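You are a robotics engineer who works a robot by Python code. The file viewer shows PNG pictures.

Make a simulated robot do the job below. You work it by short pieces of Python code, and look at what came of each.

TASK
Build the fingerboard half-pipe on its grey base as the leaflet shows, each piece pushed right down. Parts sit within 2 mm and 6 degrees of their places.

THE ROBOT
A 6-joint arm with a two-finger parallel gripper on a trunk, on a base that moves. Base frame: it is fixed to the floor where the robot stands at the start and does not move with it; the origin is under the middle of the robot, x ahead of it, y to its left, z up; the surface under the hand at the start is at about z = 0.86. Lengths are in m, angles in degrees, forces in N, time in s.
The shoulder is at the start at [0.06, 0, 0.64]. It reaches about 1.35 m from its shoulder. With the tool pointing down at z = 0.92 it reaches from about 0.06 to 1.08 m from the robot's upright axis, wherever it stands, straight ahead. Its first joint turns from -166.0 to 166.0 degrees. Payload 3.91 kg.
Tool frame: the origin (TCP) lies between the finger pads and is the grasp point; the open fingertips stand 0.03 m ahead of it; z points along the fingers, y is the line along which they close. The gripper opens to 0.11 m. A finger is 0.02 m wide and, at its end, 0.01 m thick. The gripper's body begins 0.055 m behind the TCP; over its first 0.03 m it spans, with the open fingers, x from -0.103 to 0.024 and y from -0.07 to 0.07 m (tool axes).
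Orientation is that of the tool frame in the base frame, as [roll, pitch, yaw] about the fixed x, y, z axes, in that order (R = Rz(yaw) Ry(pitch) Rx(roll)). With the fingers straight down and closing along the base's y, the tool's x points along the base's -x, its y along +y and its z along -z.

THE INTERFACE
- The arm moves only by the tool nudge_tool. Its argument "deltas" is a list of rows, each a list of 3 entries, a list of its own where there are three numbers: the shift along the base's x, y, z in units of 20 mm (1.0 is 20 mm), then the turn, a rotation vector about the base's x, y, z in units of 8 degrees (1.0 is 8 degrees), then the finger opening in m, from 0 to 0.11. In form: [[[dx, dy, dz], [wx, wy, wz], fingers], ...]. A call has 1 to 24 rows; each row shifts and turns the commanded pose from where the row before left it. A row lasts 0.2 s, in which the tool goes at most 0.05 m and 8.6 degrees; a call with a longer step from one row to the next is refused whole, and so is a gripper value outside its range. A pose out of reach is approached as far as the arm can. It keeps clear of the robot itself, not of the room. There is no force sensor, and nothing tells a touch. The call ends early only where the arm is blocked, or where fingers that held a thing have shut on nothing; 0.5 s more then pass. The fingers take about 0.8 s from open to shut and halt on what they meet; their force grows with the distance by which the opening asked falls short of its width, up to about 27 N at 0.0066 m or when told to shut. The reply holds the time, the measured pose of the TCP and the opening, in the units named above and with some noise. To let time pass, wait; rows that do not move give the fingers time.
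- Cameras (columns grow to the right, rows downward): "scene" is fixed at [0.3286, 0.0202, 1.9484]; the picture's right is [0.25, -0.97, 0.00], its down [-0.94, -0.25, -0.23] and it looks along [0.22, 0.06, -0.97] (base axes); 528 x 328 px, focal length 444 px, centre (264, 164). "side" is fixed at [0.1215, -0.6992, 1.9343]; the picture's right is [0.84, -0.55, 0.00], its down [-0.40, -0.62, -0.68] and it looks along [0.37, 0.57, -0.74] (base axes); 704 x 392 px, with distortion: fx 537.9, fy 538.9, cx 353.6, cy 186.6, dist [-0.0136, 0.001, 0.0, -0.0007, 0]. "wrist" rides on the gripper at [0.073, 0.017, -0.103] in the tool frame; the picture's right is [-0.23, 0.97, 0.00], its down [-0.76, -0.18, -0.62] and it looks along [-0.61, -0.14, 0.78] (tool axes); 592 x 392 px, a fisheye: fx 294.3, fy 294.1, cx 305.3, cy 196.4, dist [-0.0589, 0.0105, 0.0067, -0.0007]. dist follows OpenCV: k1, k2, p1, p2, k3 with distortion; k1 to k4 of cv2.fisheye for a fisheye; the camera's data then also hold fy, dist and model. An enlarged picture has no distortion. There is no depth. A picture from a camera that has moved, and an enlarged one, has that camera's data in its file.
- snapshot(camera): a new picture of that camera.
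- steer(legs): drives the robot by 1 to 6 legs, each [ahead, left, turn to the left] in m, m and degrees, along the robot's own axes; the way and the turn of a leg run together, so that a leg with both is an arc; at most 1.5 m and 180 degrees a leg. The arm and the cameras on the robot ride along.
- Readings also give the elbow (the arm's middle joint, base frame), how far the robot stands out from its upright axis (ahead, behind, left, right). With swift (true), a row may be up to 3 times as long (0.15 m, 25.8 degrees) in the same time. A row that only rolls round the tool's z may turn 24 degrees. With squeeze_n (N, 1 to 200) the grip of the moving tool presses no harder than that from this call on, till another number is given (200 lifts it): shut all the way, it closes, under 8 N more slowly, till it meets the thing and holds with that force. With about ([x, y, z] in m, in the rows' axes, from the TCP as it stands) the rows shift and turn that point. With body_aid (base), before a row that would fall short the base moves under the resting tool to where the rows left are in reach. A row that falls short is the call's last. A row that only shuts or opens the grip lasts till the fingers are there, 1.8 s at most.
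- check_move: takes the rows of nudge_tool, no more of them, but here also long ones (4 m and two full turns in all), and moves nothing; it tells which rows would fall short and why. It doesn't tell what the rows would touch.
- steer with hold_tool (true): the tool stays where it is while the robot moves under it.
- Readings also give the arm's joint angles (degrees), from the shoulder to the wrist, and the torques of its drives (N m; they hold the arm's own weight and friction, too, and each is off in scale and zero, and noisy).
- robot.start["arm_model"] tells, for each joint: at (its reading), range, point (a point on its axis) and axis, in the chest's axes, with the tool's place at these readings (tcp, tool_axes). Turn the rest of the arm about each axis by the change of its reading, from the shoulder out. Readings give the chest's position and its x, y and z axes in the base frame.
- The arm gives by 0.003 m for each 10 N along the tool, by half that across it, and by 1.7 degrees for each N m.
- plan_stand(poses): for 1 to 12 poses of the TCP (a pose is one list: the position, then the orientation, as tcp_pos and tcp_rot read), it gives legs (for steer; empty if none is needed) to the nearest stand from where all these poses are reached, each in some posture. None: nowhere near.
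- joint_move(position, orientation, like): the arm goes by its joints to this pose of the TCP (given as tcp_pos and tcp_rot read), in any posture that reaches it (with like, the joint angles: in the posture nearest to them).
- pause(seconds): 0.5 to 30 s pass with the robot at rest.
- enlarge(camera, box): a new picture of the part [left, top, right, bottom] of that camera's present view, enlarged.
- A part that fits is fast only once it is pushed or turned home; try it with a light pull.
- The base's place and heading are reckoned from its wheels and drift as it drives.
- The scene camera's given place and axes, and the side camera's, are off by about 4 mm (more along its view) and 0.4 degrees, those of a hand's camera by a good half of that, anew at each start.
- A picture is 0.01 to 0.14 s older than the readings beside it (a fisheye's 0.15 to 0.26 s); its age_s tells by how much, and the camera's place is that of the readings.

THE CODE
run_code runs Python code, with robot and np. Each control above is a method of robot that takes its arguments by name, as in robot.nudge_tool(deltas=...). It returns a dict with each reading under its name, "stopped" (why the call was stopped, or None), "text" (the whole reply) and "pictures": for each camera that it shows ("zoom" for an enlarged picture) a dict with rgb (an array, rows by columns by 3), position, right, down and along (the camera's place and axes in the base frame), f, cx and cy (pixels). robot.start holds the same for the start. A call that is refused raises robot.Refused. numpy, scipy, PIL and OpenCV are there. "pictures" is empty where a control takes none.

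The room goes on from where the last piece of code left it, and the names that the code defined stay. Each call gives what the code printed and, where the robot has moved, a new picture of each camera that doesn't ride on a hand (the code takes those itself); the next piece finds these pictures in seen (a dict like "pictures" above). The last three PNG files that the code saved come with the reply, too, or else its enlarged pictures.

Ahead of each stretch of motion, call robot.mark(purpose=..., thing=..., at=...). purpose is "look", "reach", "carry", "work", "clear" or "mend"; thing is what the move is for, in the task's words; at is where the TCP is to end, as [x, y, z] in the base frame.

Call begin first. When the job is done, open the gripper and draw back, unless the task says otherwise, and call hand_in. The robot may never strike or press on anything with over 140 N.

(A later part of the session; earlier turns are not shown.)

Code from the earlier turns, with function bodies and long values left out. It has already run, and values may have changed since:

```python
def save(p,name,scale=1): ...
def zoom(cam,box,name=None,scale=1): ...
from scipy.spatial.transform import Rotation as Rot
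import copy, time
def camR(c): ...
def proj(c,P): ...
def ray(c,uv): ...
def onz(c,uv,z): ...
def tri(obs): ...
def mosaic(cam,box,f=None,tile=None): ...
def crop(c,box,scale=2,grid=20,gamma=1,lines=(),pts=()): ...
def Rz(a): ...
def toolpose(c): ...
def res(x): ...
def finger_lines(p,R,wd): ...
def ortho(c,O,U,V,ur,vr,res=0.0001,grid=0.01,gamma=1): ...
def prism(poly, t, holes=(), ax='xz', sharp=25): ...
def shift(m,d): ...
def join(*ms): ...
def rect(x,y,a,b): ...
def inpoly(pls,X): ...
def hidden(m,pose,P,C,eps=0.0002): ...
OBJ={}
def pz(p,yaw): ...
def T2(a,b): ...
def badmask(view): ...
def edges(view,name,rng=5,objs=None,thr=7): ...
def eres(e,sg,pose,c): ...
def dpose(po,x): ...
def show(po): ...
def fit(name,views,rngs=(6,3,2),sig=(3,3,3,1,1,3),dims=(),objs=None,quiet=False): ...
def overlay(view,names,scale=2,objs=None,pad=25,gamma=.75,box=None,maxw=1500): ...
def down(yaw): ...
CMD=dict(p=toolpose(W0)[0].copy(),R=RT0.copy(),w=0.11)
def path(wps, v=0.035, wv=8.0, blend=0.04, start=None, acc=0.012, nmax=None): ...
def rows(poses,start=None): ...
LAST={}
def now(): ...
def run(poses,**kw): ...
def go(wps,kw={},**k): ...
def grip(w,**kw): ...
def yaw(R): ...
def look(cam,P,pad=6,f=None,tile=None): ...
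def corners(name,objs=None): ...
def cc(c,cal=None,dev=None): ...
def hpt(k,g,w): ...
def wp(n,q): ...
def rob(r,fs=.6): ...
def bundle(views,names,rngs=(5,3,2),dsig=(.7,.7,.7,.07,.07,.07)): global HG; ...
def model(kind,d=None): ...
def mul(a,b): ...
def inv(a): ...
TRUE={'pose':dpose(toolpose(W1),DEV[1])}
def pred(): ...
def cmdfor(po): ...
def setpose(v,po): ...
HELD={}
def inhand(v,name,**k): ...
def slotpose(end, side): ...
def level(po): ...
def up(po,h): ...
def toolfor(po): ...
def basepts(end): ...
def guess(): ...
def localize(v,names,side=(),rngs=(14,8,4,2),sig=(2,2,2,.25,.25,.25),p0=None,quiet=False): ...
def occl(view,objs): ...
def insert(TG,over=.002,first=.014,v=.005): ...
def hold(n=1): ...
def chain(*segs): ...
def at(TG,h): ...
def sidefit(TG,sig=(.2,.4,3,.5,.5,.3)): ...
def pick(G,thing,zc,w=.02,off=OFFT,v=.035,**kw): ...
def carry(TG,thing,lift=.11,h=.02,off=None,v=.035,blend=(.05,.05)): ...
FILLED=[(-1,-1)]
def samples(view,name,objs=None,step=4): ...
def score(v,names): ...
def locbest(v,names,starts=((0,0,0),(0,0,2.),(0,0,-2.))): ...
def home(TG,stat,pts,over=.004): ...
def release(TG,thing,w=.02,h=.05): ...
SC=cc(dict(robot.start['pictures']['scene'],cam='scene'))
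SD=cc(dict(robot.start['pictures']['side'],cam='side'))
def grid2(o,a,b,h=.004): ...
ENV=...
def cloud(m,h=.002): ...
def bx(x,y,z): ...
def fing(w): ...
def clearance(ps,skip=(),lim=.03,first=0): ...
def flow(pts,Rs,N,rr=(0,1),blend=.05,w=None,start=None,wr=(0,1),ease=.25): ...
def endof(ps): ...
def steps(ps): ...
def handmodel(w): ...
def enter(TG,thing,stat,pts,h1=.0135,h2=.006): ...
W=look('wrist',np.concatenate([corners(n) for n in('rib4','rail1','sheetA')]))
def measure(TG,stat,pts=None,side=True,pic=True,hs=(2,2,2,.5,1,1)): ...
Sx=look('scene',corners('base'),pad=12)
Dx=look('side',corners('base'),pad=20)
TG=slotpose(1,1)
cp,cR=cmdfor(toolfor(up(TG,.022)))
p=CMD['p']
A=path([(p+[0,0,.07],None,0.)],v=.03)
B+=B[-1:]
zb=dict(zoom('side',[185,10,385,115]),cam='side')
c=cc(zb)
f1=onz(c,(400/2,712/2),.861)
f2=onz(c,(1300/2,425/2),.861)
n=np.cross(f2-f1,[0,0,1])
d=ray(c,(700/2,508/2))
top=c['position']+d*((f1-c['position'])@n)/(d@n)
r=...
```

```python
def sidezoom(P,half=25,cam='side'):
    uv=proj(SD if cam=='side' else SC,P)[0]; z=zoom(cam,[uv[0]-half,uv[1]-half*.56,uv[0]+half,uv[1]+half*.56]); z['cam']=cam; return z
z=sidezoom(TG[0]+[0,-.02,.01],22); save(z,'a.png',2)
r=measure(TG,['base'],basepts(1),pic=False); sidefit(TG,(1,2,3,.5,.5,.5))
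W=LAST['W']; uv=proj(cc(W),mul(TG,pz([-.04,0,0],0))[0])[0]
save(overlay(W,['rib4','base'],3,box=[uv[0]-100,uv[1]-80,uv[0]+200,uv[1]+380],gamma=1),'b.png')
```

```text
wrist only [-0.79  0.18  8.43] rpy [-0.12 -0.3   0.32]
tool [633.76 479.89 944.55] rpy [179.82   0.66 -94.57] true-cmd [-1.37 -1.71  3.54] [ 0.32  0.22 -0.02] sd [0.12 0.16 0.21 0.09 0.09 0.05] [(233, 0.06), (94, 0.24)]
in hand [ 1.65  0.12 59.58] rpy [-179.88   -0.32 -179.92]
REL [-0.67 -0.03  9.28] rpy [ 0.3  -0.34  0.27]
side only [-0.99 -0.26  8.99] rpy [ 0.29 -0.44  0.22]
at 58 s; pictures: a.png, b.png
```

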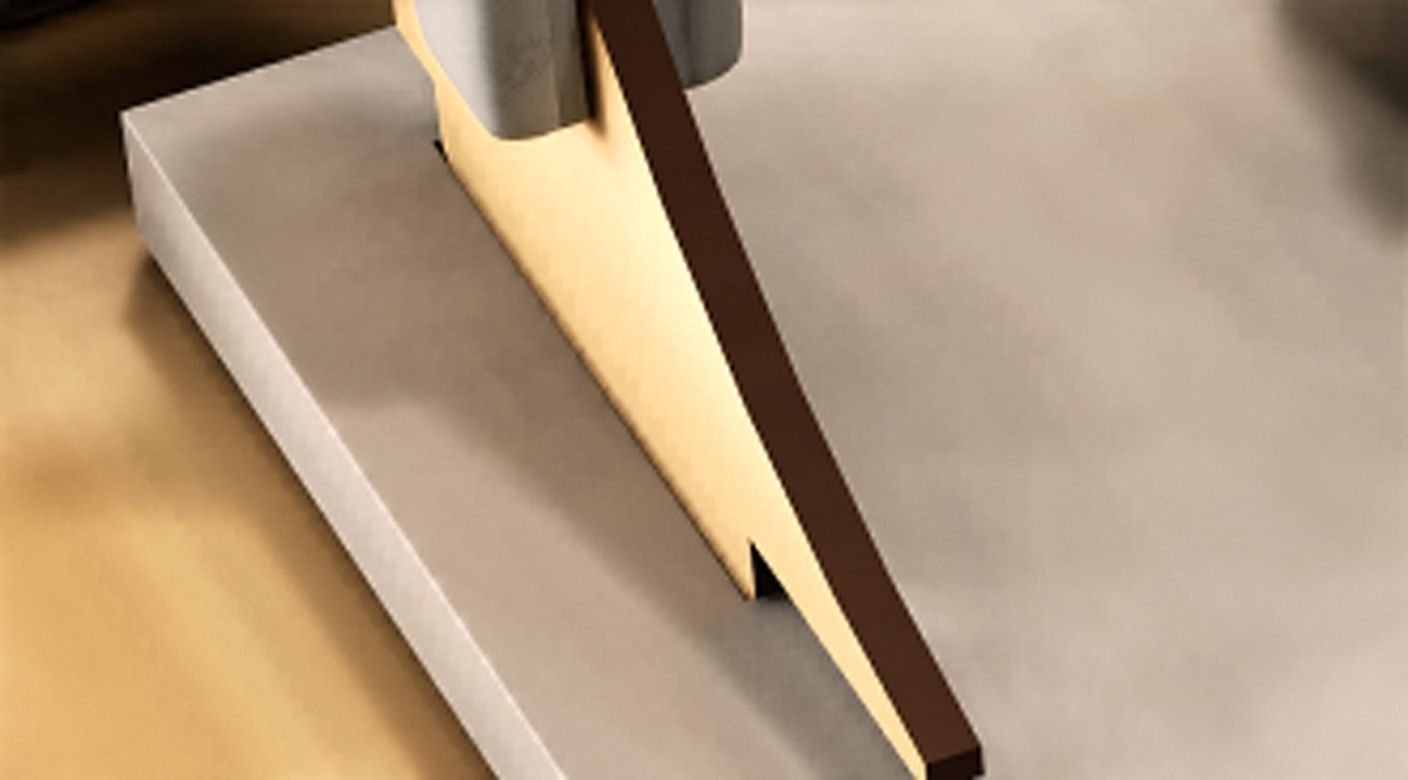

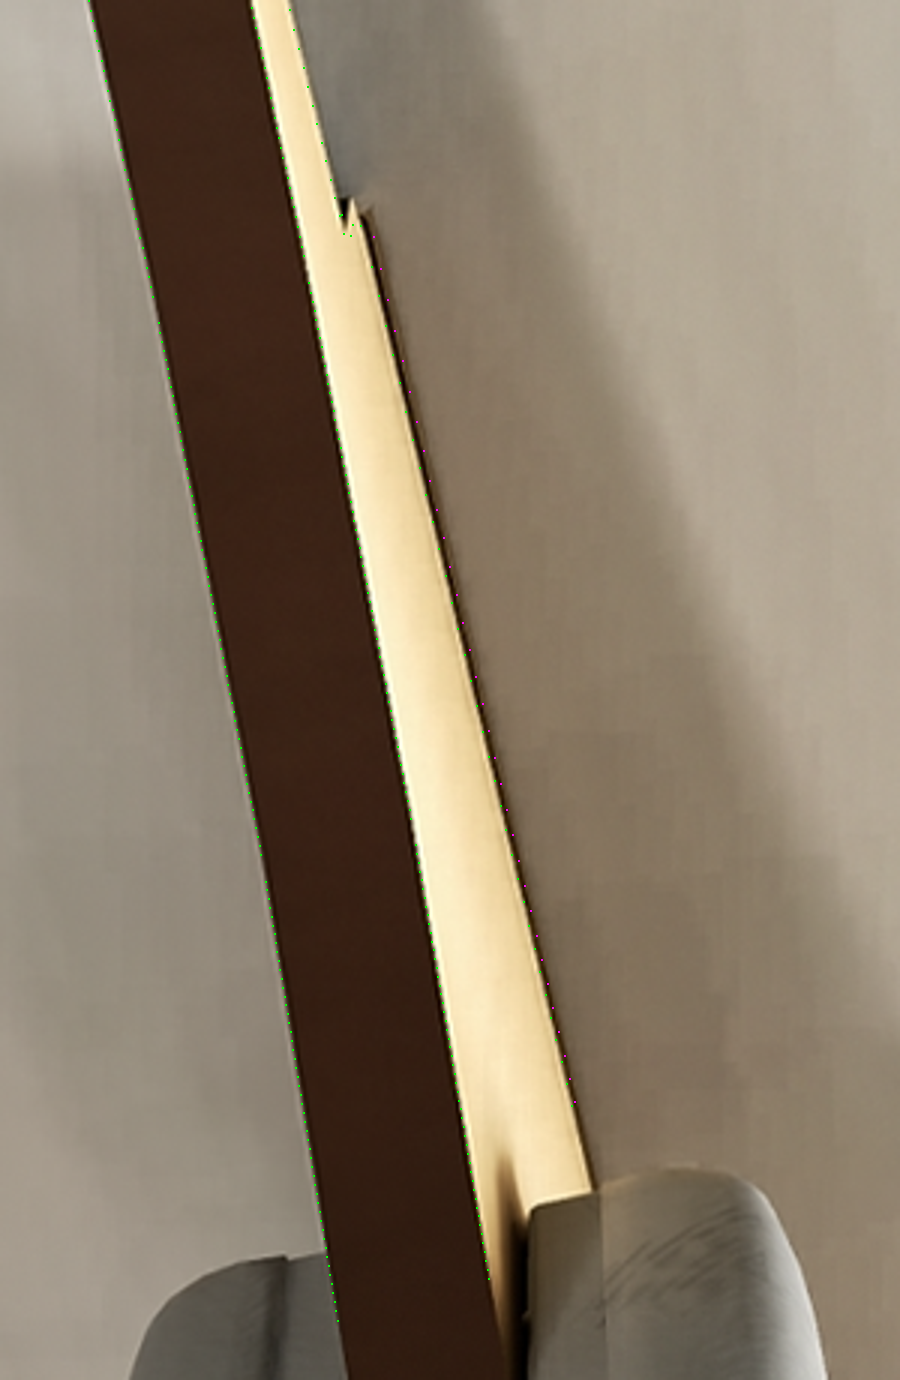

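```python
HELD['rel']=(HELD['rel'][0]+[.0006,0,0],HELD['rel'][1])
robot.mark(purpose='work',thing='fourth side rib, pushed into its slot',at=toolfor(TG)[0].tolist())
p=CMD['p']+TG[1][:,0]*.0013
run([(p+[0,0,.001],CMD['R'],0.),(p+[0,0,-.001],CMD['R'],0.),(p+[0,0,-.002],CMD['R'],0.)])
r=measure(TG,['base'],basepts(1))
if r[0][2]<.0065:
    FILLED.append((1,1)); r=home(TG,['base'],basepts(1),over=.003)
```

```text
t 59.2 n 3 cmd [635.2 482.9 939. ] cam-cmd [-1.16 -3.61  2.6 ] [ 0.28  0.33 -0.05] read-cmd [ 0.1 -3.4  2.8] w 0.0056 
   q [-39.7, 14.8, 0.0, 85.3, 0.5, 79.4, -45.8] tq [-0.69, -27.35, 0.67, -20.29, -0.44, -0.61, -0.31]
wrist only [-0.14 -0.2   4.59] rpy [-0.12 -0.34  0.16]
tool [634.05 481.06 940.33] rpy [179.88   0.65 -94.58] true-cmd [-1.19 -1.84  1.32] [ 0.3   0.16 -0.04] sd [0.12 0.14 0.2  0.08 0.09 0.05] [(233, 0.07), (84, 0.14)]
in hand [ 2.23  0.08 59.61] rpy [ 179.98   -0.29 -179.8 ]
REL [-0.08 -0.32  5.02] rpy [ 0.1  -0.37  0.14]
t 59.9 n 3 cmd [634.9 483.4 931. ] cam-cmd [-1.2  -4.37  4.56] [ 0.34 -0.17  0.05] read-cmd [-0.1 -2.3  5.5] w 0.0056 
   q [-40.0, 14.8, 0.0, 85.8, -0.1, 78.6, -45.4] tq [-0.83, -24.31, 1.29, -16.52, -0.33, -0.54, -0.32]
wrist only [ 0.4  -0.91  0.09] rpy [-1.14 -0.29 -0.31]
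tool [633.67 481.88 935.53] rpy [-179.65    0.28  -94.65] true-cmd [-1.18 -1.52  4.54] [ 0.27 -0.2   0.03] sd [0.13 0.14 0.22 0.08 0.1  0.05] [(199, 0.05), (73, 0.11)]
in hand [ 2.15 -0.49 59.65] rpy [ 179.25    0.02 -179.42]
REL [ 0.41 -0.93  0.19] rpy [-1.1  -0.3  -0.32]
side only [ 0.37 -0.96 -0.25] rpy [-0.92 -0.34 -0.26]
at 60 s; pictures: scene, side, a.png
```

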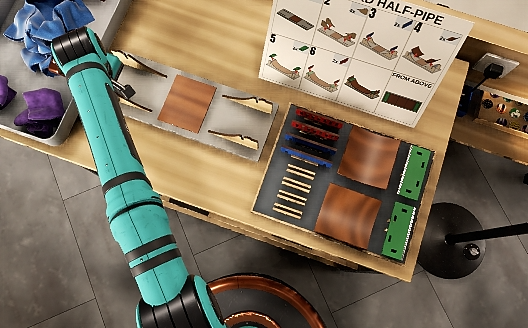

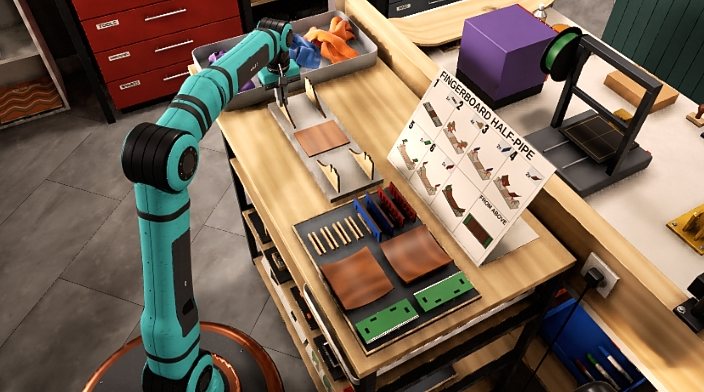

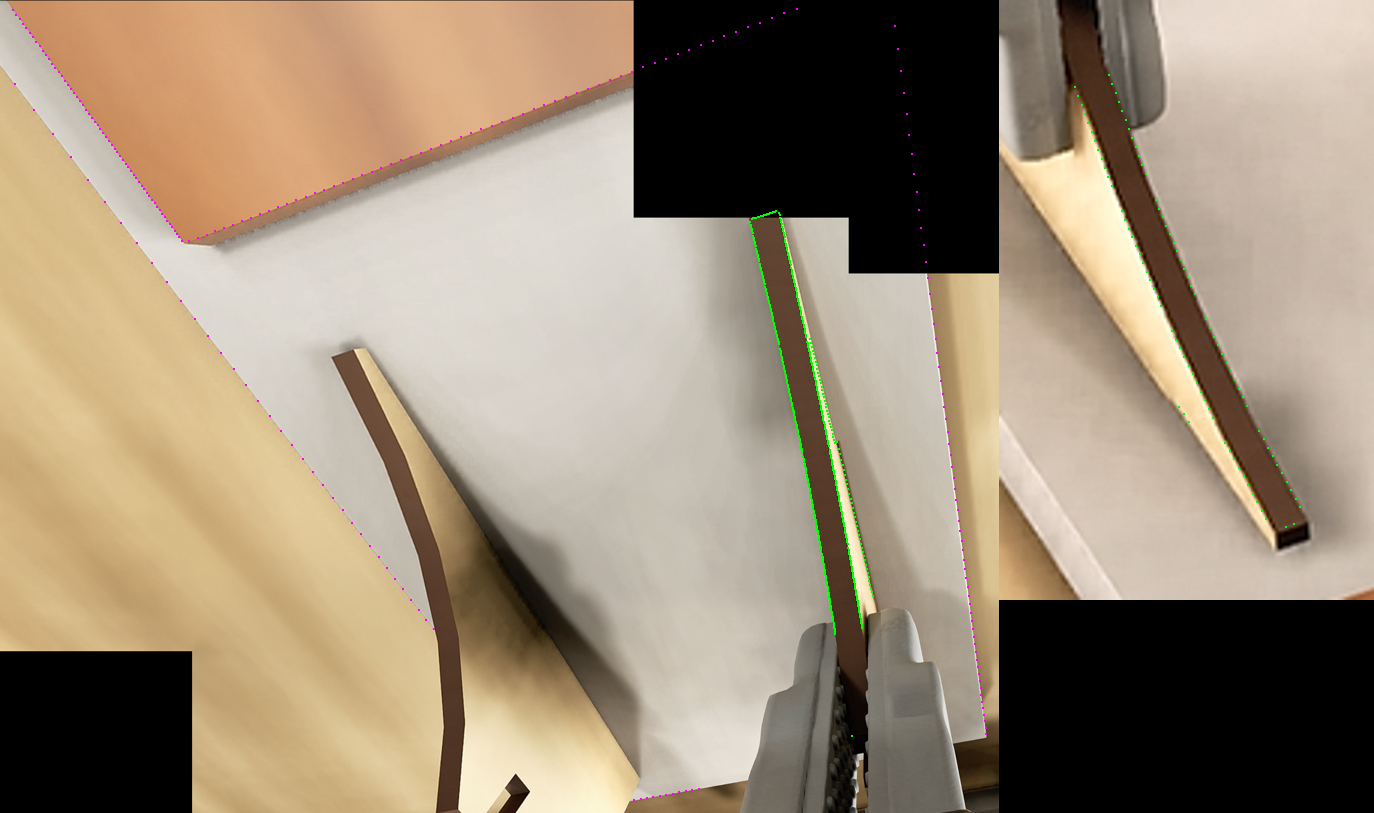

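```python
release(TG,'fourth side rib',h=.055)
OFFT=np.array([-1.7,-3.5,1.3])/1000; ROFFT=Rot.from_rotvec(np.radians([.2,0.1,-.05])).as_matrix()
p,R=OBJ['brace1'][1]; G=(p+[0,0,.007],down(yaw(R)))
pick(G,'first blue brace',1.02,off=OFFT,v=.042)
W=look('wrist',np.concatenate([corners(n) for n in('brace1','rail2')]))
st=['rail1','rail2','brace2']; locbest(W,st);localize(W,st,p0=TRUE['pose'],rngs=(2,)); inhand(W,'brace1',rngs=(8,4,2)); save(overlay(W,['brace1']+st,maxw=1200,gamma=.6),'a.png')
RIBS={'rib1':(-1,-1),'rib2':(-1,1),'rib3':(1,-1),'rib4':(1,1)}
Sx=look('scene',corners('base'),pad=12);Dx=look('side',corners('base'),pad=20)
o2=copy.deepcopy(OBJ); fit('base',[Sx,Dx],objs=o2)
for n,(e,s_) in RIBS.items(): fit(n,[Sx,Dx],quiet=True); q=mul(inv(slotpose(e,s_)),OBJ[n][1]); print(n,show(q),'notch',np.round(1000*mul(inv(OBJ['base'][1]),mul(OBJ[n][1],pz([.0121,0,.0644],0)))[0],2))
save(overlay(Sx,list(RIBS)),'b.png')
```

```text
t 61.9 n 6 cmd [634.9 483.4 986. ] cam-cmd [-0.06 -2.05  1.32] [ 0.31 -0.16 -0.01] read-cmd [ 0.7 -2.9  4.1] w 0.0197 
   q [-40.0, 14.6, 0.0, 80.7, -0.1, 84.1, -45.4] tq [-1.23, -28.36, 1.58, -20.48, -0.25, -0.28, -0.35]
t 66.3 n 19 cmd [612.6  -5.8 912.2] cam-cmd [-1.49 -3.64  0.79] [ 0.1   0.25 -0.15] read-cmd [-2.  -4.3  2.5] w 0.0052 
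   q [1.0, -3.3, 0.0, 110.0, -0.1, 73.4, -86.2] tq [-0.88, -14.53, 1.29, -19.35, -0.29, -0.3, -0.26]
tool [610.99  -9.29 913.22] rpy [179.71  -0.06 -94.7 ] true-cmd [-1.64 -3.47  0.99] [ 0.17  0.39 -0.16] sd [0.03 0.04 0.09 0.04 0.05 0.02] [(657, 0.07), (784, 0.09), (200, 0.06)]
brace1 [610.86  -9.32 906.67] rpy [ -0.1   -0.01 -94.8 ] d [-0.07 -0.    0.15 -0.04 -0.02 -0.21] sd [0.06 0.02 0.34 0.04 0.05 0.04] [(184, 0.13)]
in hand [0.03 0.1  6.55] rpy [-179.81   -0.05    0.1 ]
base [669.58 315.7  875.3 ] rpy [ 0.2  -0.1  85.12] d [ 0.02  0.1  -0.38  0.12  0.19  0.04] sd [0.05 0.05 0.13 0.03 0.06 0.02] [(421, 0.12), (203, 0.14)]
rib1 [-0.29  0.39 -0.81] rpy [-0.3   0.17 -0.03] notch [-172.34  -50.79   63.55]
rib2 [-0.29 -0.01  0.14] rpy [-0.16  0.12 -0.25] notch [-172.28   49.96   64.51]
rib3 [ 0.67  0.14 -0.39] rpy [ 0.17 -0.36  0.09] notch [172.7  -50.1   64.08]
rib4 [ 0.52 -0.32 -0.27] rpy [ 0.19 -0.34  0.19] notch [172.57  49.59  64.2 ]
at 66 s; pictures: scene, side, a.png, b.png
```

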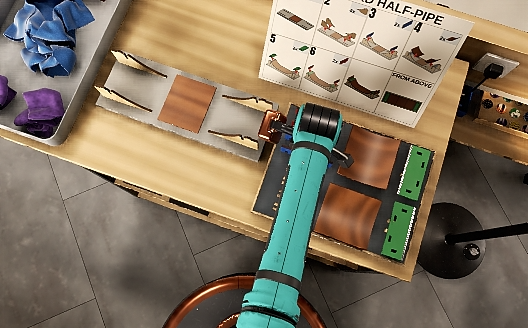

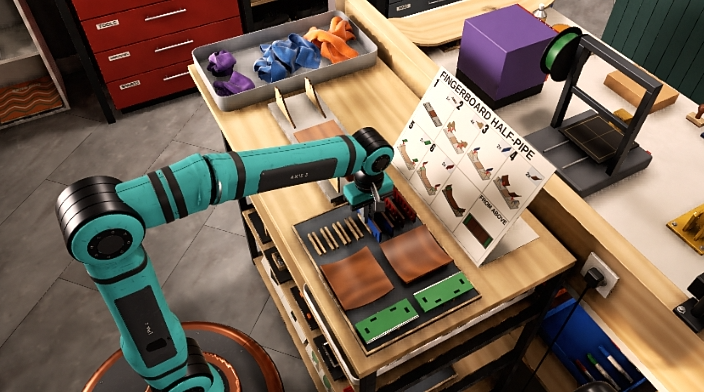

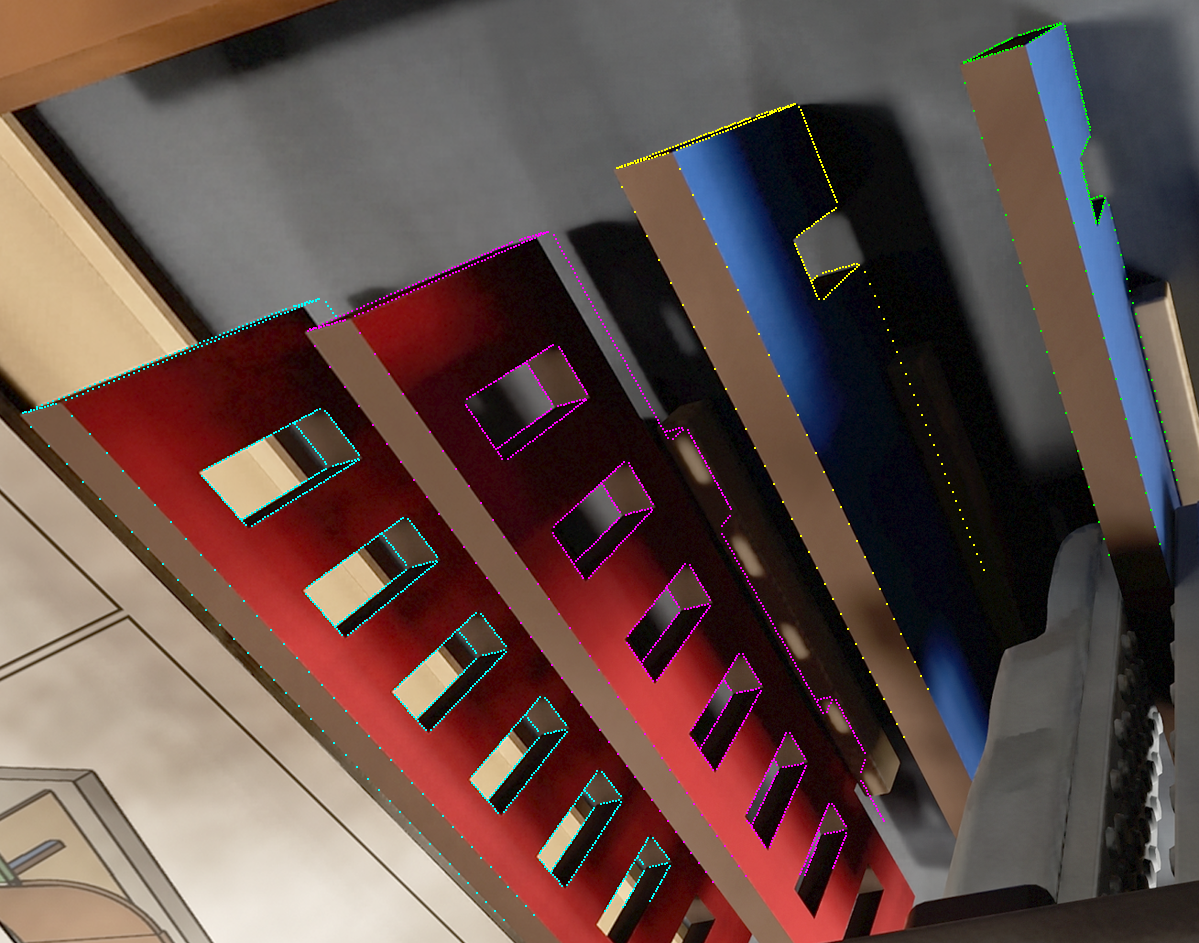

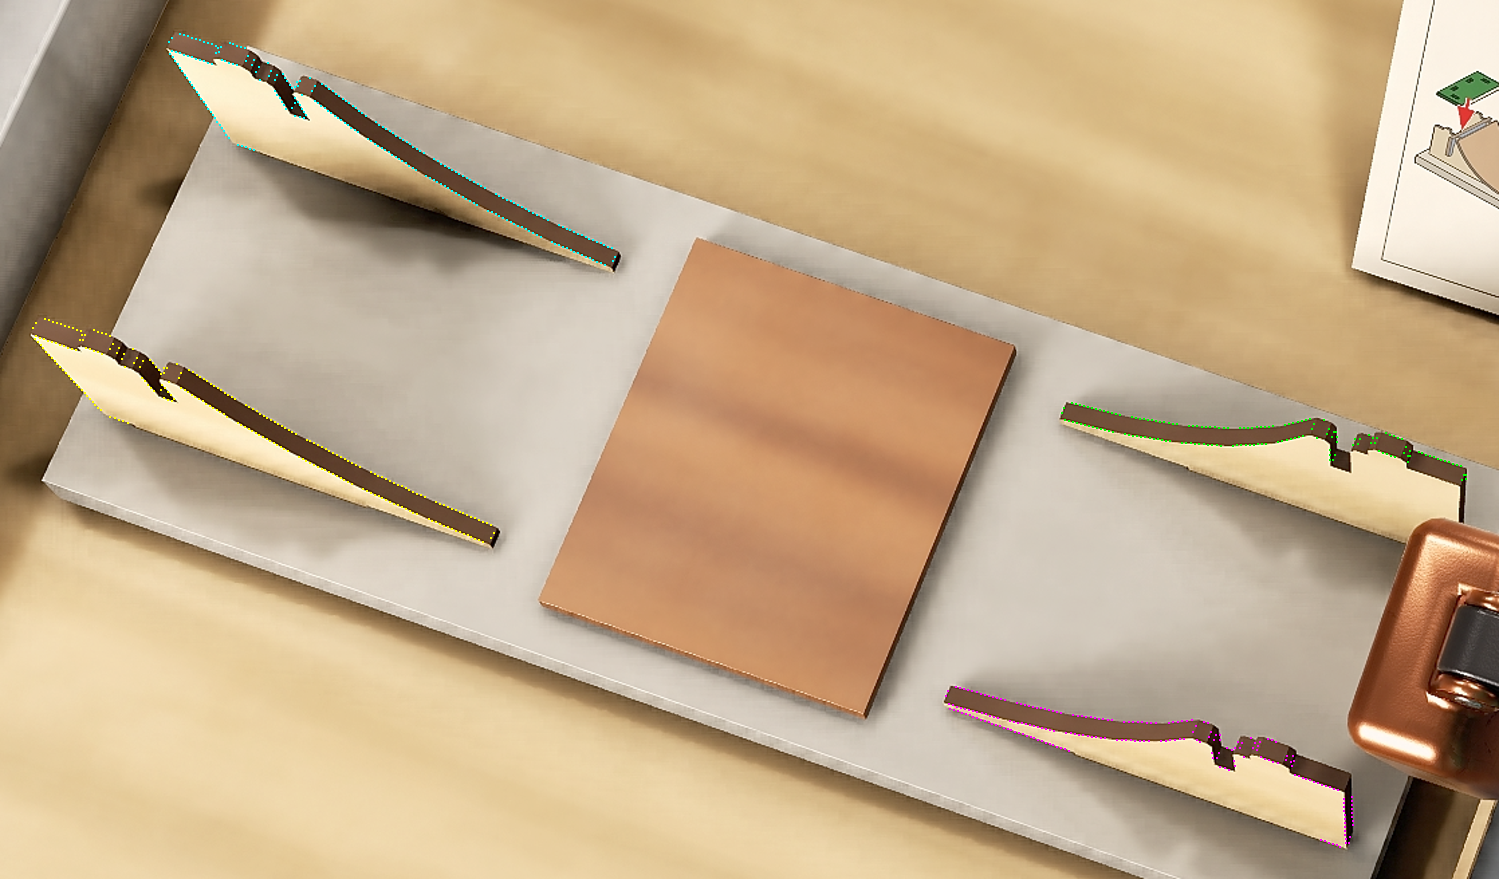

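```python
def seatribs(names,views):
    for n in names:
        p,R=OBJ[n][1]; OBJ[n][1]=(np.r_[p[:2],OBJ['base'][1][0][2]-.0001],Rz(yaw(R))); fit(n,views,quiet=True,sig=(1,1,.05,.1,.3,.5))
        q=mul(inv(slotpose(*RIBS[n])),OBJ[n][1]); print(n,show(q),'notch',np.round(1000*mul(inv(OBJ['base'][1]),mul(OBJ[n][1],pz([.0121,0,.0644],0)))[0],2))
seatribs(RIBS,[Sx,Dx])
def across(far,near,x,z):
    a=mul(OBJ[far][1],pz([x,0,z],0))[0];b=mul(OBJ[near][1],pz([x,0,z],0))[0]; d=b-a
    return pz((a+b)/2,np.degrees(np.arctan2(d[1],d[0])))
TG=across('rib1','rib2',.0121,.0644); print(show(TG))
cp,cR=cmdfor(toolfor(up(TG,.052))); p=CMD['p']
ps=flow([p+[0,0,.12],np.r_[cp[:2],p[2]+.12],cp],[cR],16,rr=(.22,.92),blend=[.055,.03]); ps+=ps[-1:]
print(steps(ps)); clearance(ps)
```

```text
rib1 [-0.    0.35 -0.1 ] rpy [-0.06 -0.    0.01] notch [-172.43  -50.49   64.3 ]
rib2 [-0.24  0.04 -0.1 ] rpy [-0.16  0.01 -0.29] notch [-172.2    49.92   64.3 ]
rib3 [ 0.31  0.28 -0.1 ] rpy [ 0.22 -0.04  0.02] notch [172.7  -50.03  64.3 ]
rib4 [ 0.2  -0.23 -0.1 ] rpy [ 0.23 -0.02  0.15] notch [172.61  49.61  64.3 ]
[655.09 143.89 939.98] rpy [  0.     0.   174.96]
max step 22 mm 8.1 deg
   ('fingers', 'tray') [(0, 22)]
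   ('fingers', 'table') [(0, 28)]
   ('fingers', 'brace2') [(0, 13), (1, 18), (2, 20)]
   ('held', 'tray') [(0, 5), (1, 16)]
   ('held', 'table') [(0, 12), (1, 22)]
   ('held', 'brace2') [(0, 27), (1, 27), (2, 27), (3, 27)]
   ('held', 'sheetB') [(0, 18), (1, 18), (2, 20)]
   ('held', 'rib1') [(13, 24), (14, 13), (15, 9), (16, 9)]
   ('held', 'rib2') [(13, 22), (14, 13), (15, 9), (16, 9)]
at 66 s; pictures: none, as the robot has not moved
```

```python
robot.mark(purpose='carry',thing='first blue brace',at=toolfor(TG)[0].tolist())
run(ps)
HELD['hs']=(2,2,.2,.5,.5,1)
def endpts(end): return np.concatenate([corners(n) for n in RIBS if RIBS[n][0]==end])
st=['base','rib1','rib2']
measure(TG,st,endpts(-1))
Dx=look('side',endpts(-1)); Dx['hand']=LAST['W']['hand']
seatribs(['rib1','rib2'],[LAST['W'],Dx]); TG=across('rib1','rib2',.0121,.0644); print(show(TG)); measure(TG,st); sidefit(TG,(1,1,1,.5,.5,1))
save(overlay(LAST['W'],['brace1']+st,maxw=1500),'b.png')
```

```text
t 70.1 n 17 cmd [656.8 147.2 997.5] cam-cmd [-0.68 -2.18  1.48] [-0.07  0.28 -0.1 ] read-cmd [ 0.  -2.5  1.9] w 0.0052 
   q [-13.7, 1.4, 0.0, 95.9, 0.0, 82.4, 18.6] tq [-0.22, -19.09, 1.23, -20.95, -0.25, -0.47, -0.32]
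wrist only [-1.37 -1.99 52.7 ] rpy [0.05 0.09 0.19]
tool [656.56 145.43 998.98] rpy [179.88   0.06 175.14] true-cmd [-0.2  -1.81  1.45] [ 0.08  0.29 -0.08] sd [0.05 0.09 0.1  0.05 0.03 0.02] [(173, 0.33), (207, 0.2), (579, 0.07), (177, 1.28)]
in hand [-0.02  0.09  6.59] rpy [-179.96   -0.06   -0.02]
REL [-1.35 -1.77 52.42] rpy [-0.07  0.12  0.2 ]
rib1 [ 0.26  0.33 -0.11] rpy [-0.01 -0.05 -0.09] notch [-172.63  -50.39   64.3 ]
rib2 [-0.27  0.05 -0.1 ] rpy [-0.13  0.08 -0.29] notch [-172.25   49.94   64.29]
[655.02 143.77 939.97] rpy [  0.     0.   174.87]
wrist only [-1.41 -1.97 52.57] rpy [-0.02  0.09  0.27]
tool [656.53 145.1  998.76] rpy [179.74   0.07 175.13] true-cmd [-0.22 -2.14  1.22] [ 0.23  0.27 -0.08] sd [0.05 0.08 0.08 0.04 0.03 0.02] [(173, 0.47), (199, 0.16), (574, 0.08), (177, 0.6)]
in hand [-0.02  0.09  6.62] rpy [-179.96   -0.06   -0.02]
REL [-1.41 -1.58 52.16] rpy [-0.22  0.12  0.29]
side only [-1.01 -1.64 51.84] rpy [-0.1   0.05  0.37]
at 70 s; pictures: scene, side, a.png, b.png
```

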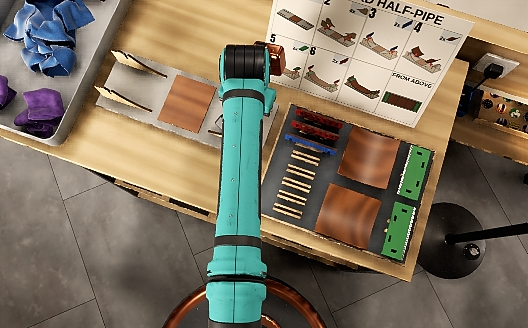

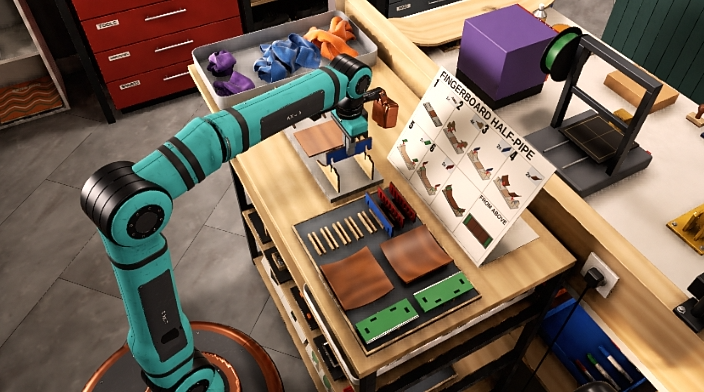

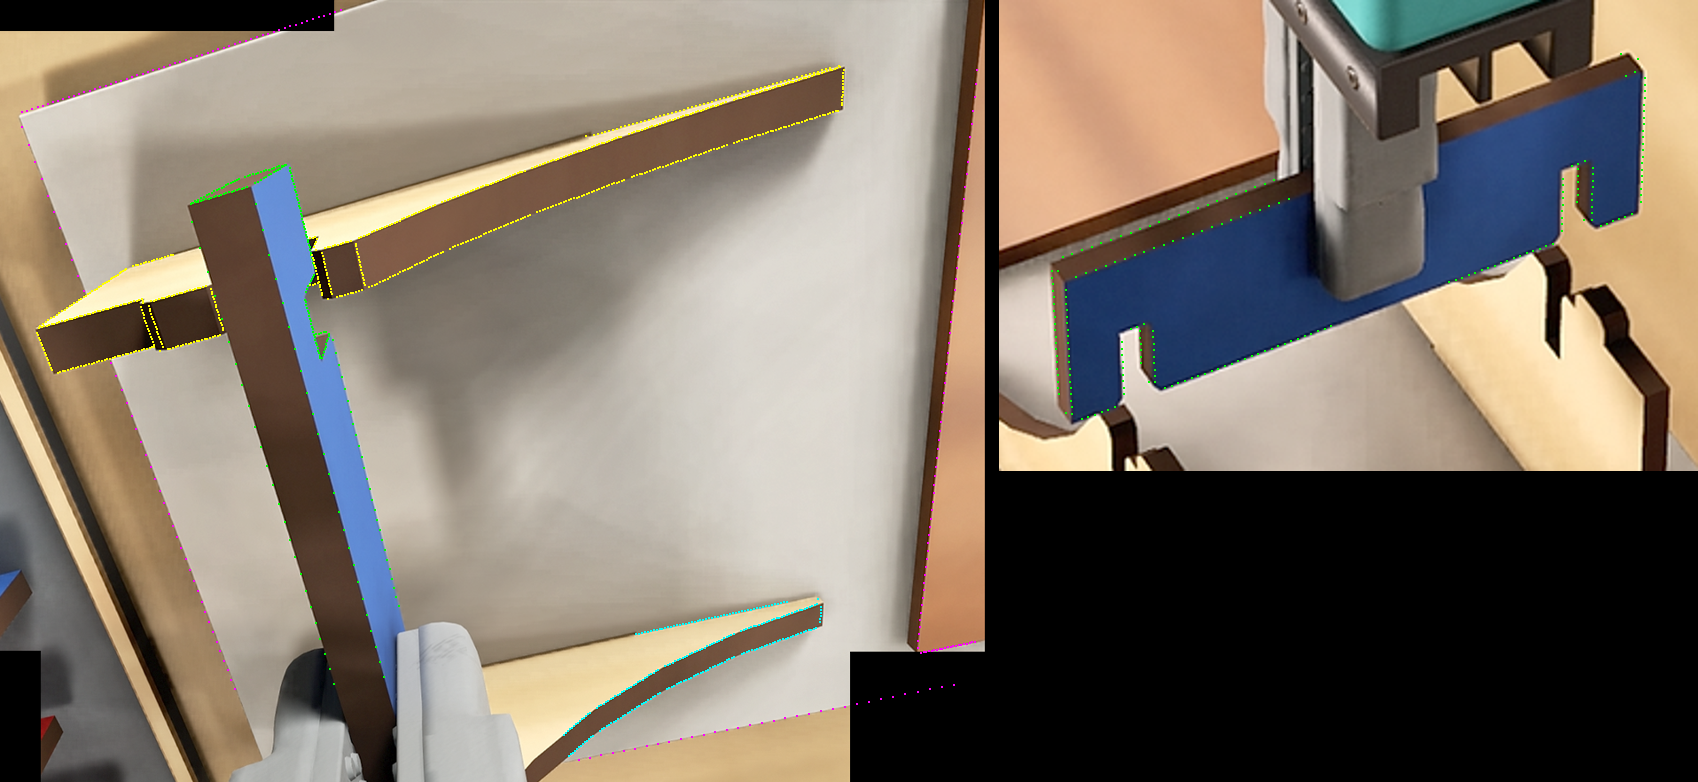

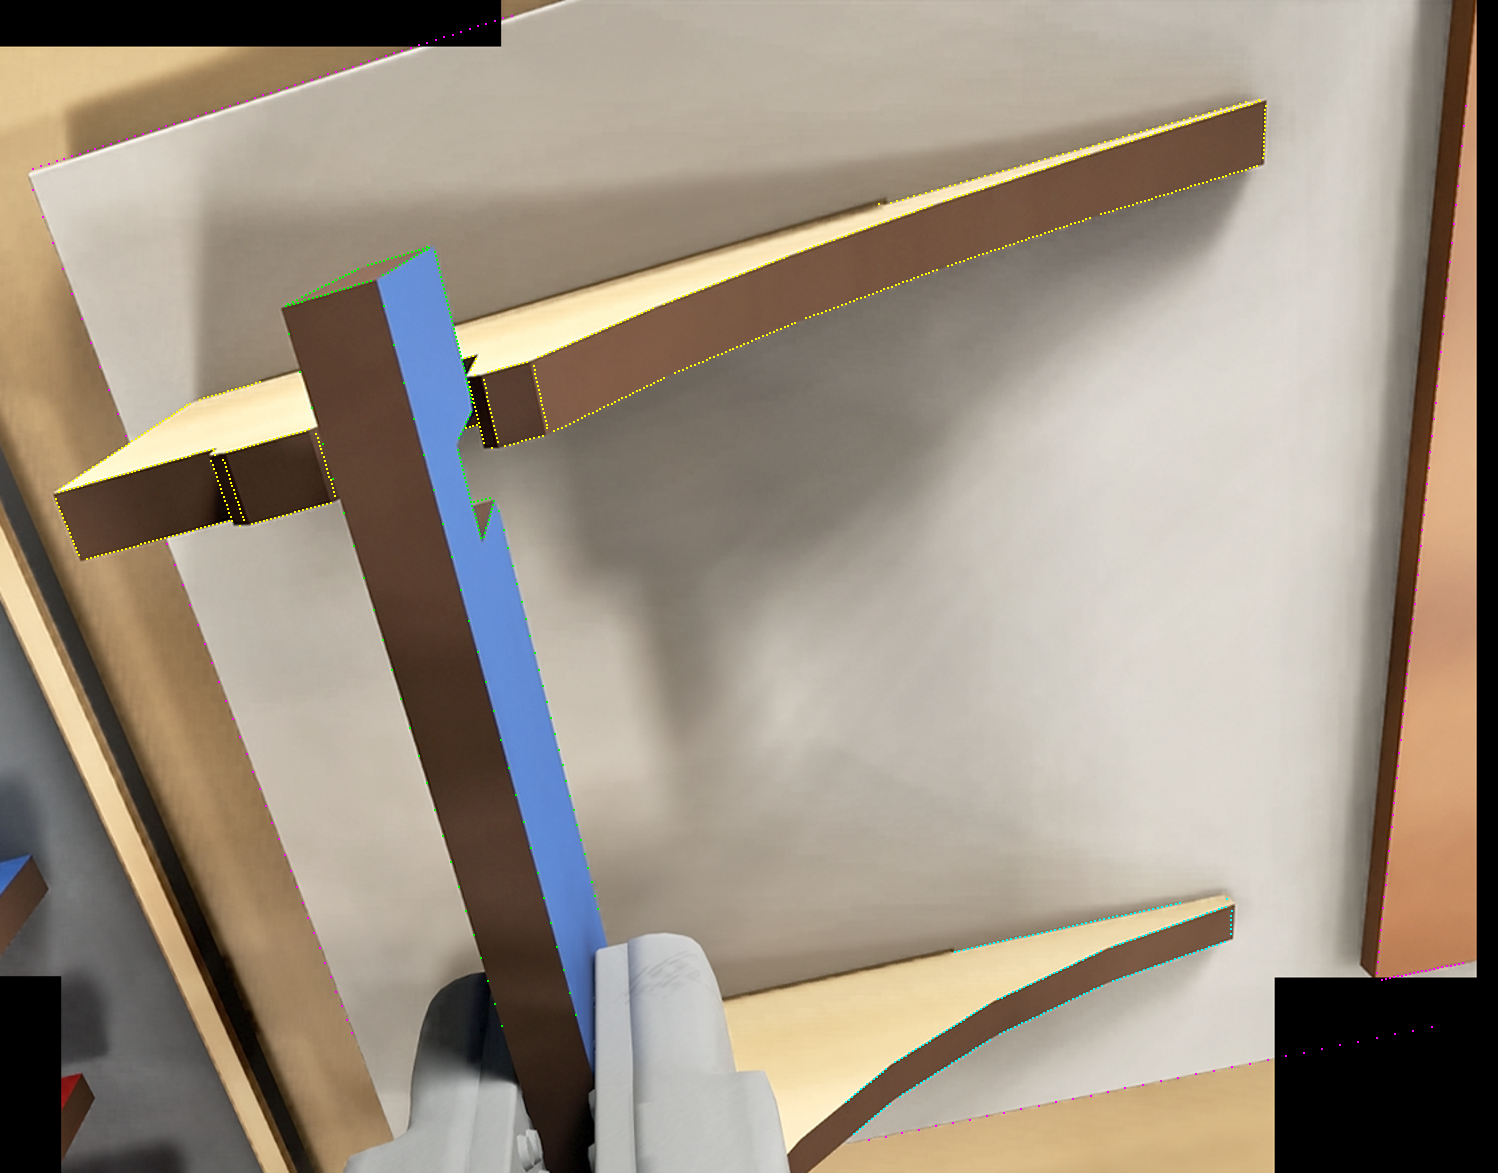

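```python
def enter2(TG,thing,stat,pts,hs=(.044,.025,.016)):
    robot.mark(purpose='work',thing=thing,at=toolfor(TG)[0].tolist())
    run(chain(([at(TG,hs[0])],dict(v=.006,acc=.006)),([at(TG,hs[1])],dict(v=.007,acc=.007)),([at(TG,hs[2])],dict(v=.0035,acc=.0035)),1))
    return measure(TG,stat,pts)
r=enter2(TG,'first blue brace, pushed into the notches',st,endpts(-1))
if r[0][2]<.018: r=home(TG,st,endpts(-1),over=.003)
```

```text
t 72.0 n 9 cmd [655.2 145.8 961.4] cam-cmd [-1.19 -3.32  3.  ] [ 0.09  0.11 -0.27] read-cmd [-0.5 -2.4  3.3] w 0.0052 
   q [-13.6, 1.5, 0.0, 99.5, -0.1, 78.8, 18.9] tq [-1.15, -18.09, 0.96, -20.41, -0.38, -0.36, -0.26]
wrist only [ 0.73 -0.24 18.33] rpy [0.29 1.5  0.06]
tool [654.26 144.04 964.8 ] rpy [-179.66    0.02  174.74] true-cmd [-0.96 -1.78  3.43] [-0.16  0.23 -0.18] sd [0.02 0.06 0.08 0.05 0.03 0.02] [(148, 0.18), (224, 0.25), (689, 0.13), (78, 1.33)]
in hand [-0.05  0.06  6.53] rpy [179.93  -1.49  -0.18]
REL [ 0.73 -0.23 18.3 ] rpy [0.28 1.51 0.06]
at 72 s; pictures: scene, side, a.png
```

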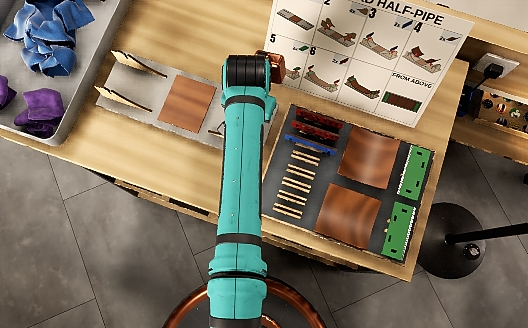

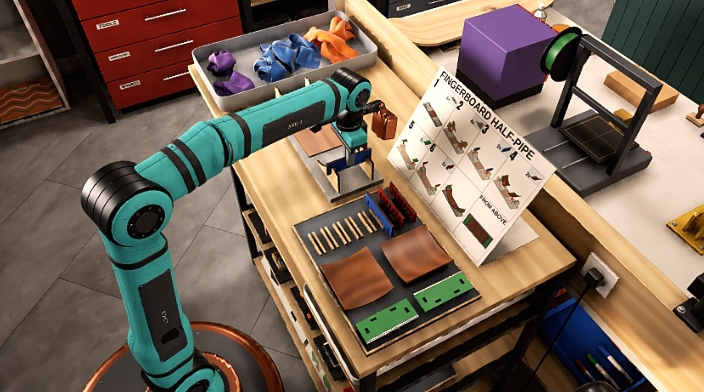

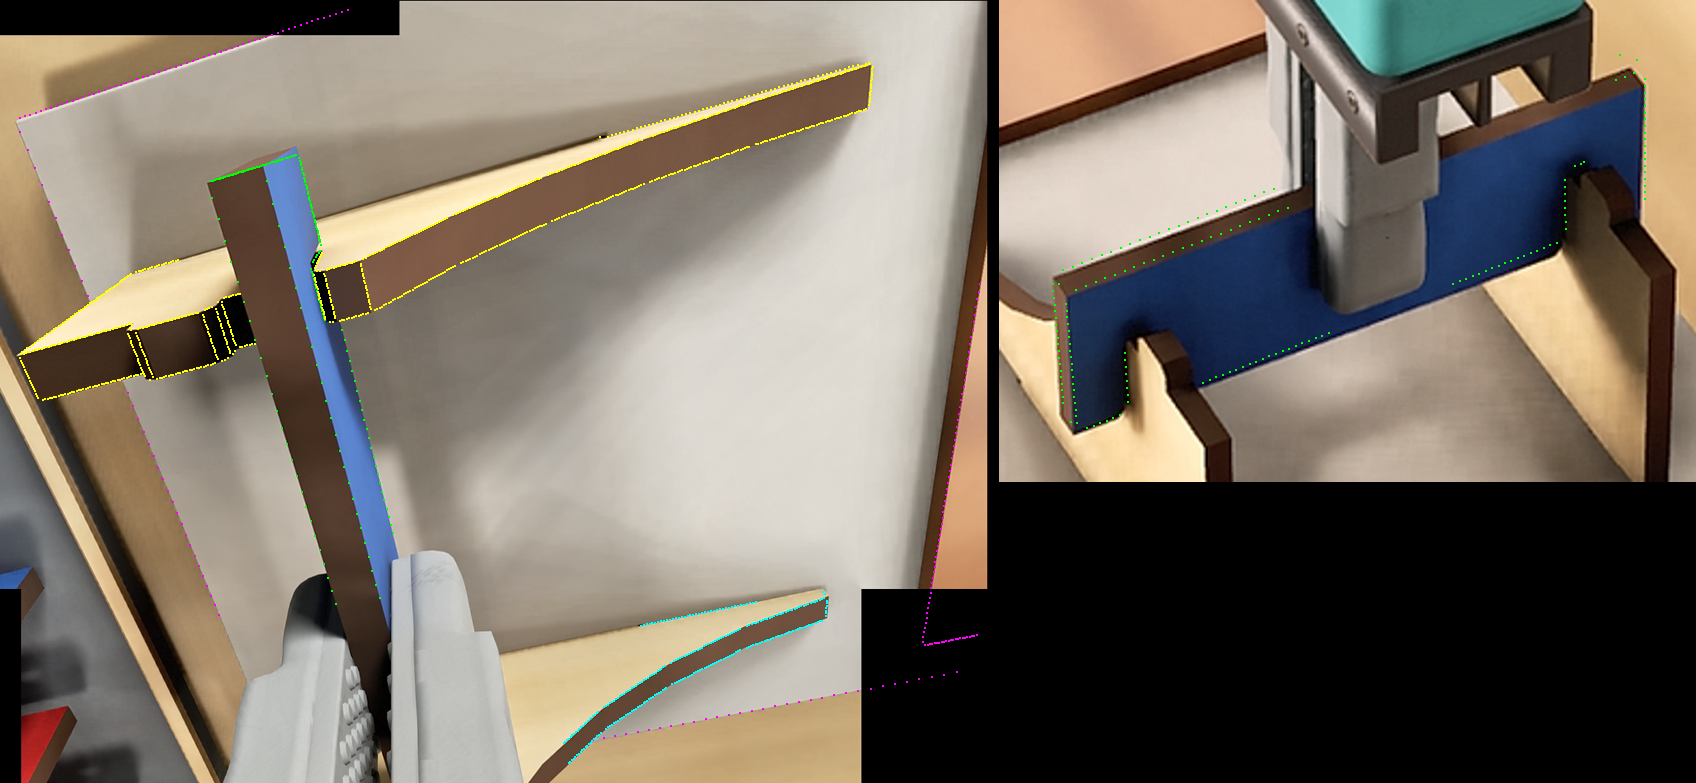

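```python
HELD['rel']=(np.array([-.02,.09,6.62])/1000,Rot.from_euler('xyz',[-179.96,-.06,-.02],degrees=True).as_matrix())
def fitbest(n,views,sig,opts=((2,2),(4,2),(8,4,2))):
    p0=OBJ[n][1]; best=None
    for rg in opts:
        OBJ[n][1]=p0; po=fit(n,views,rngs=rg,sig=sig,quiet=True); sc=sum(score(v,[n]) for v in views)
        if best is None or sc>best[0]*1.04: best=(sc,po)
    OBJ[n][1]=best[1]; return best[1]
def measure(TG,stat,pts=None,side=True,pic=True,hs=(2,2,2,.5,1,1)):
    n=HELD['n']; OBJ[n][1]=mul(guess(),HELD['rel'])
    if pts is None: W,D=LAST['W'],LAST['D']
    else: W=look('wrist',np.concatenate([pts,corners(n)])); D=[look('side',corners(n))] if side else []
    LAST.update(W=W,D=D)
    locbest(W,stat); fitbest(n,[W],HELD.get('hs',hs)); HELD['rel']=mul(inv(TRUE['pose']),OBJ[n][1])
    print('wrist only',show(mul(inv(TG),OBJ[n][1])))
    localize(W,stat,D,rngs=(4,2),p0=TRUE['pose']); print('in hand',show(HELD['rel'])); print('REL',show(mul(inv(TG),OBJ[n][1])))
    if pic:
        a=overlay(W,[n]+stat,maxw=1000)
        if D:
            b=overlay(D[0],[n],3,maxw=700); h=max(len(a),len(b)); a=np.hstack([np.pad(q,((0,h-len(q)),(0,0),(0,0))) for q in(a,b)])
        save(a,'a.png')
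    return mul(inv(TG),OBJ[n][1])
r=measure(TG,st); sidefit(TG,(1,.3,3,.5,.5,1))
```

```text
wrist only [ 0.75 -0.26 18.22] rpy [ 0.37  0.06 -0.11]
tool [654.27 144.03 964.81] rpy [-179.66    0.01  174.74] true-cmd [-0.96 -1.79  3.44] [-0.16  0.24 -0.18] sd [0.02 0.06 0.08 0.05 0.03 0.02] [(148, 0.17), (224, 0.25), (692, 0.13), (60, 0.36)]
in hand [-0.03  0.09  6.64] rpy [-179.99   -0.04   -0.01]
REL [ 0.75 -0.24 18.2 ] rpy [ 0.35  0.05 -0.11]
side only [ 0.54 -0.23 15.6 ] rpy [-0.01  0.02 -0.12]
at 72 s; pictures: a.png
```

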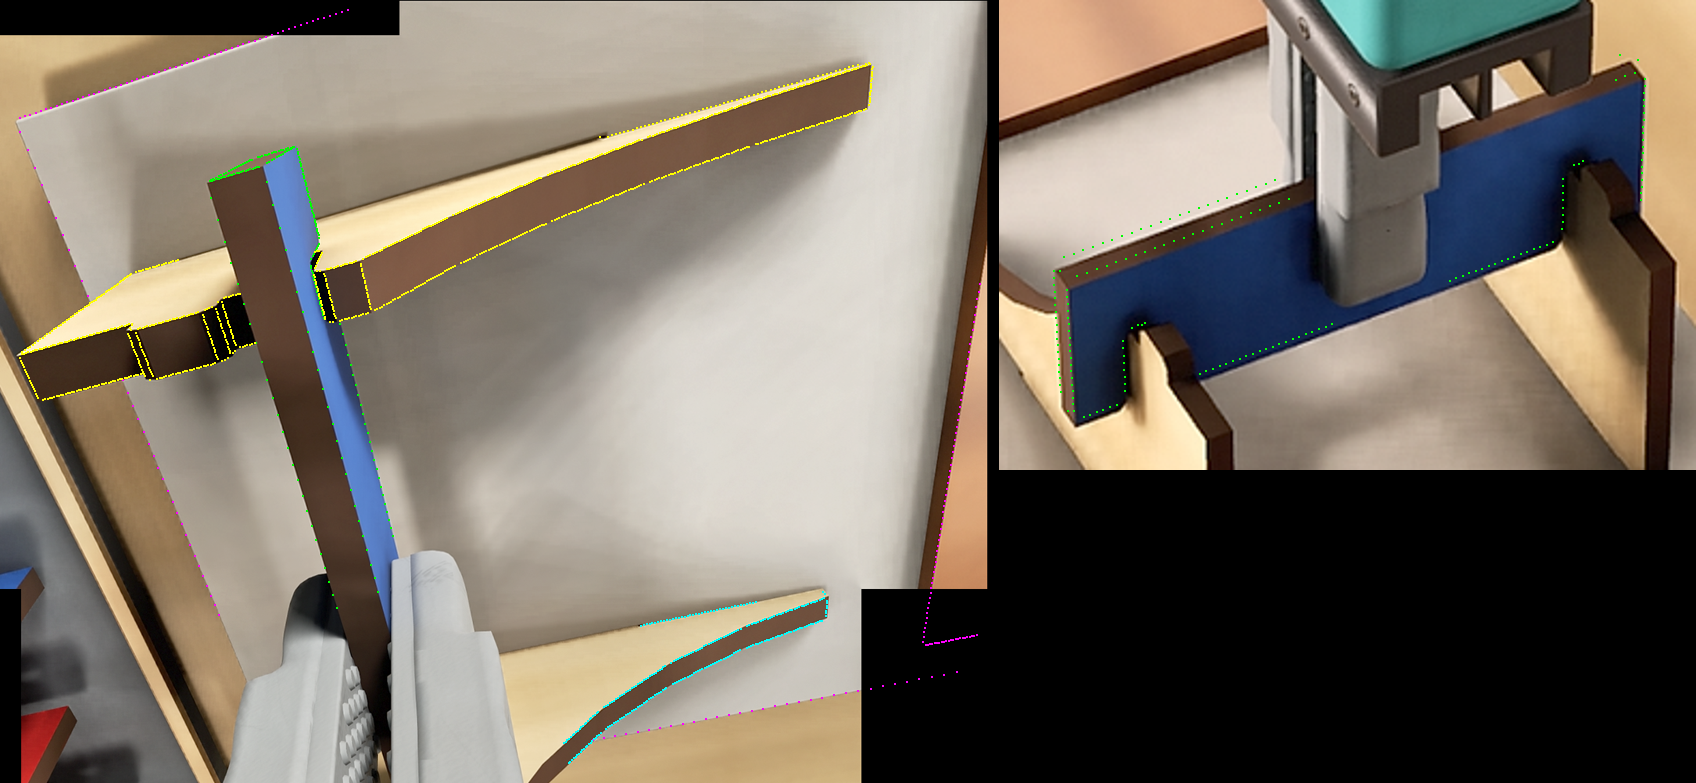

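```python
TRUE['pose']=up(TRUE['pose'],-.0023)
def home(TG,stat,pts,over=.003,v=.005):
    run(chain(([at(TG,-over)],dict(v=v,acc=v)),2))
    r=measure(TG,stat,pts); sidefit(TG); return r
r=home(TG,st,endpts(-1))
```

```text
t 73.3 n 6 cmd [655.9 145.5 942.5] cam-cmd [-0.48 -3.16  4.33] [-0.08  0.17 -0.23] read-cmd [-0.6 -3.5  5.4] w 0.0052 
   q [-13.4, 1.8, 0.0, 100.9, 0.1, 77.1, 18.5] tq [0.17, -16.83, 0.94, -17.74, -1.04, -0.36, -0.19]
wrist only [-0.23  0.25 -0.  ] rpy [ 0.31 -0.06  0.06]
tool [655.24 143.4  946.46] rpy [-179.78   -0.1   174.83] true-cmd [-0.71 -2.07  3.99] [-0.38  0.31 -0.2 ] sd [0.02 0.04 0.08 0.05 0.02 0.02] [(116, 0.22), (212, 0.13), (822, 0.14), (125, 1.41)]
in hand [-0.01  0.08  6.65] rpy [-179.99   -0.02   -0.09]
REL [-0.25  0.3  -0.17] rpy [ 0.23 -0.07  0.06]
side only [-0.48  0.68 -0.94] rpy [-0.1  -0.04  0.14]
at 73 s; pictures: scene, side, a.png
```

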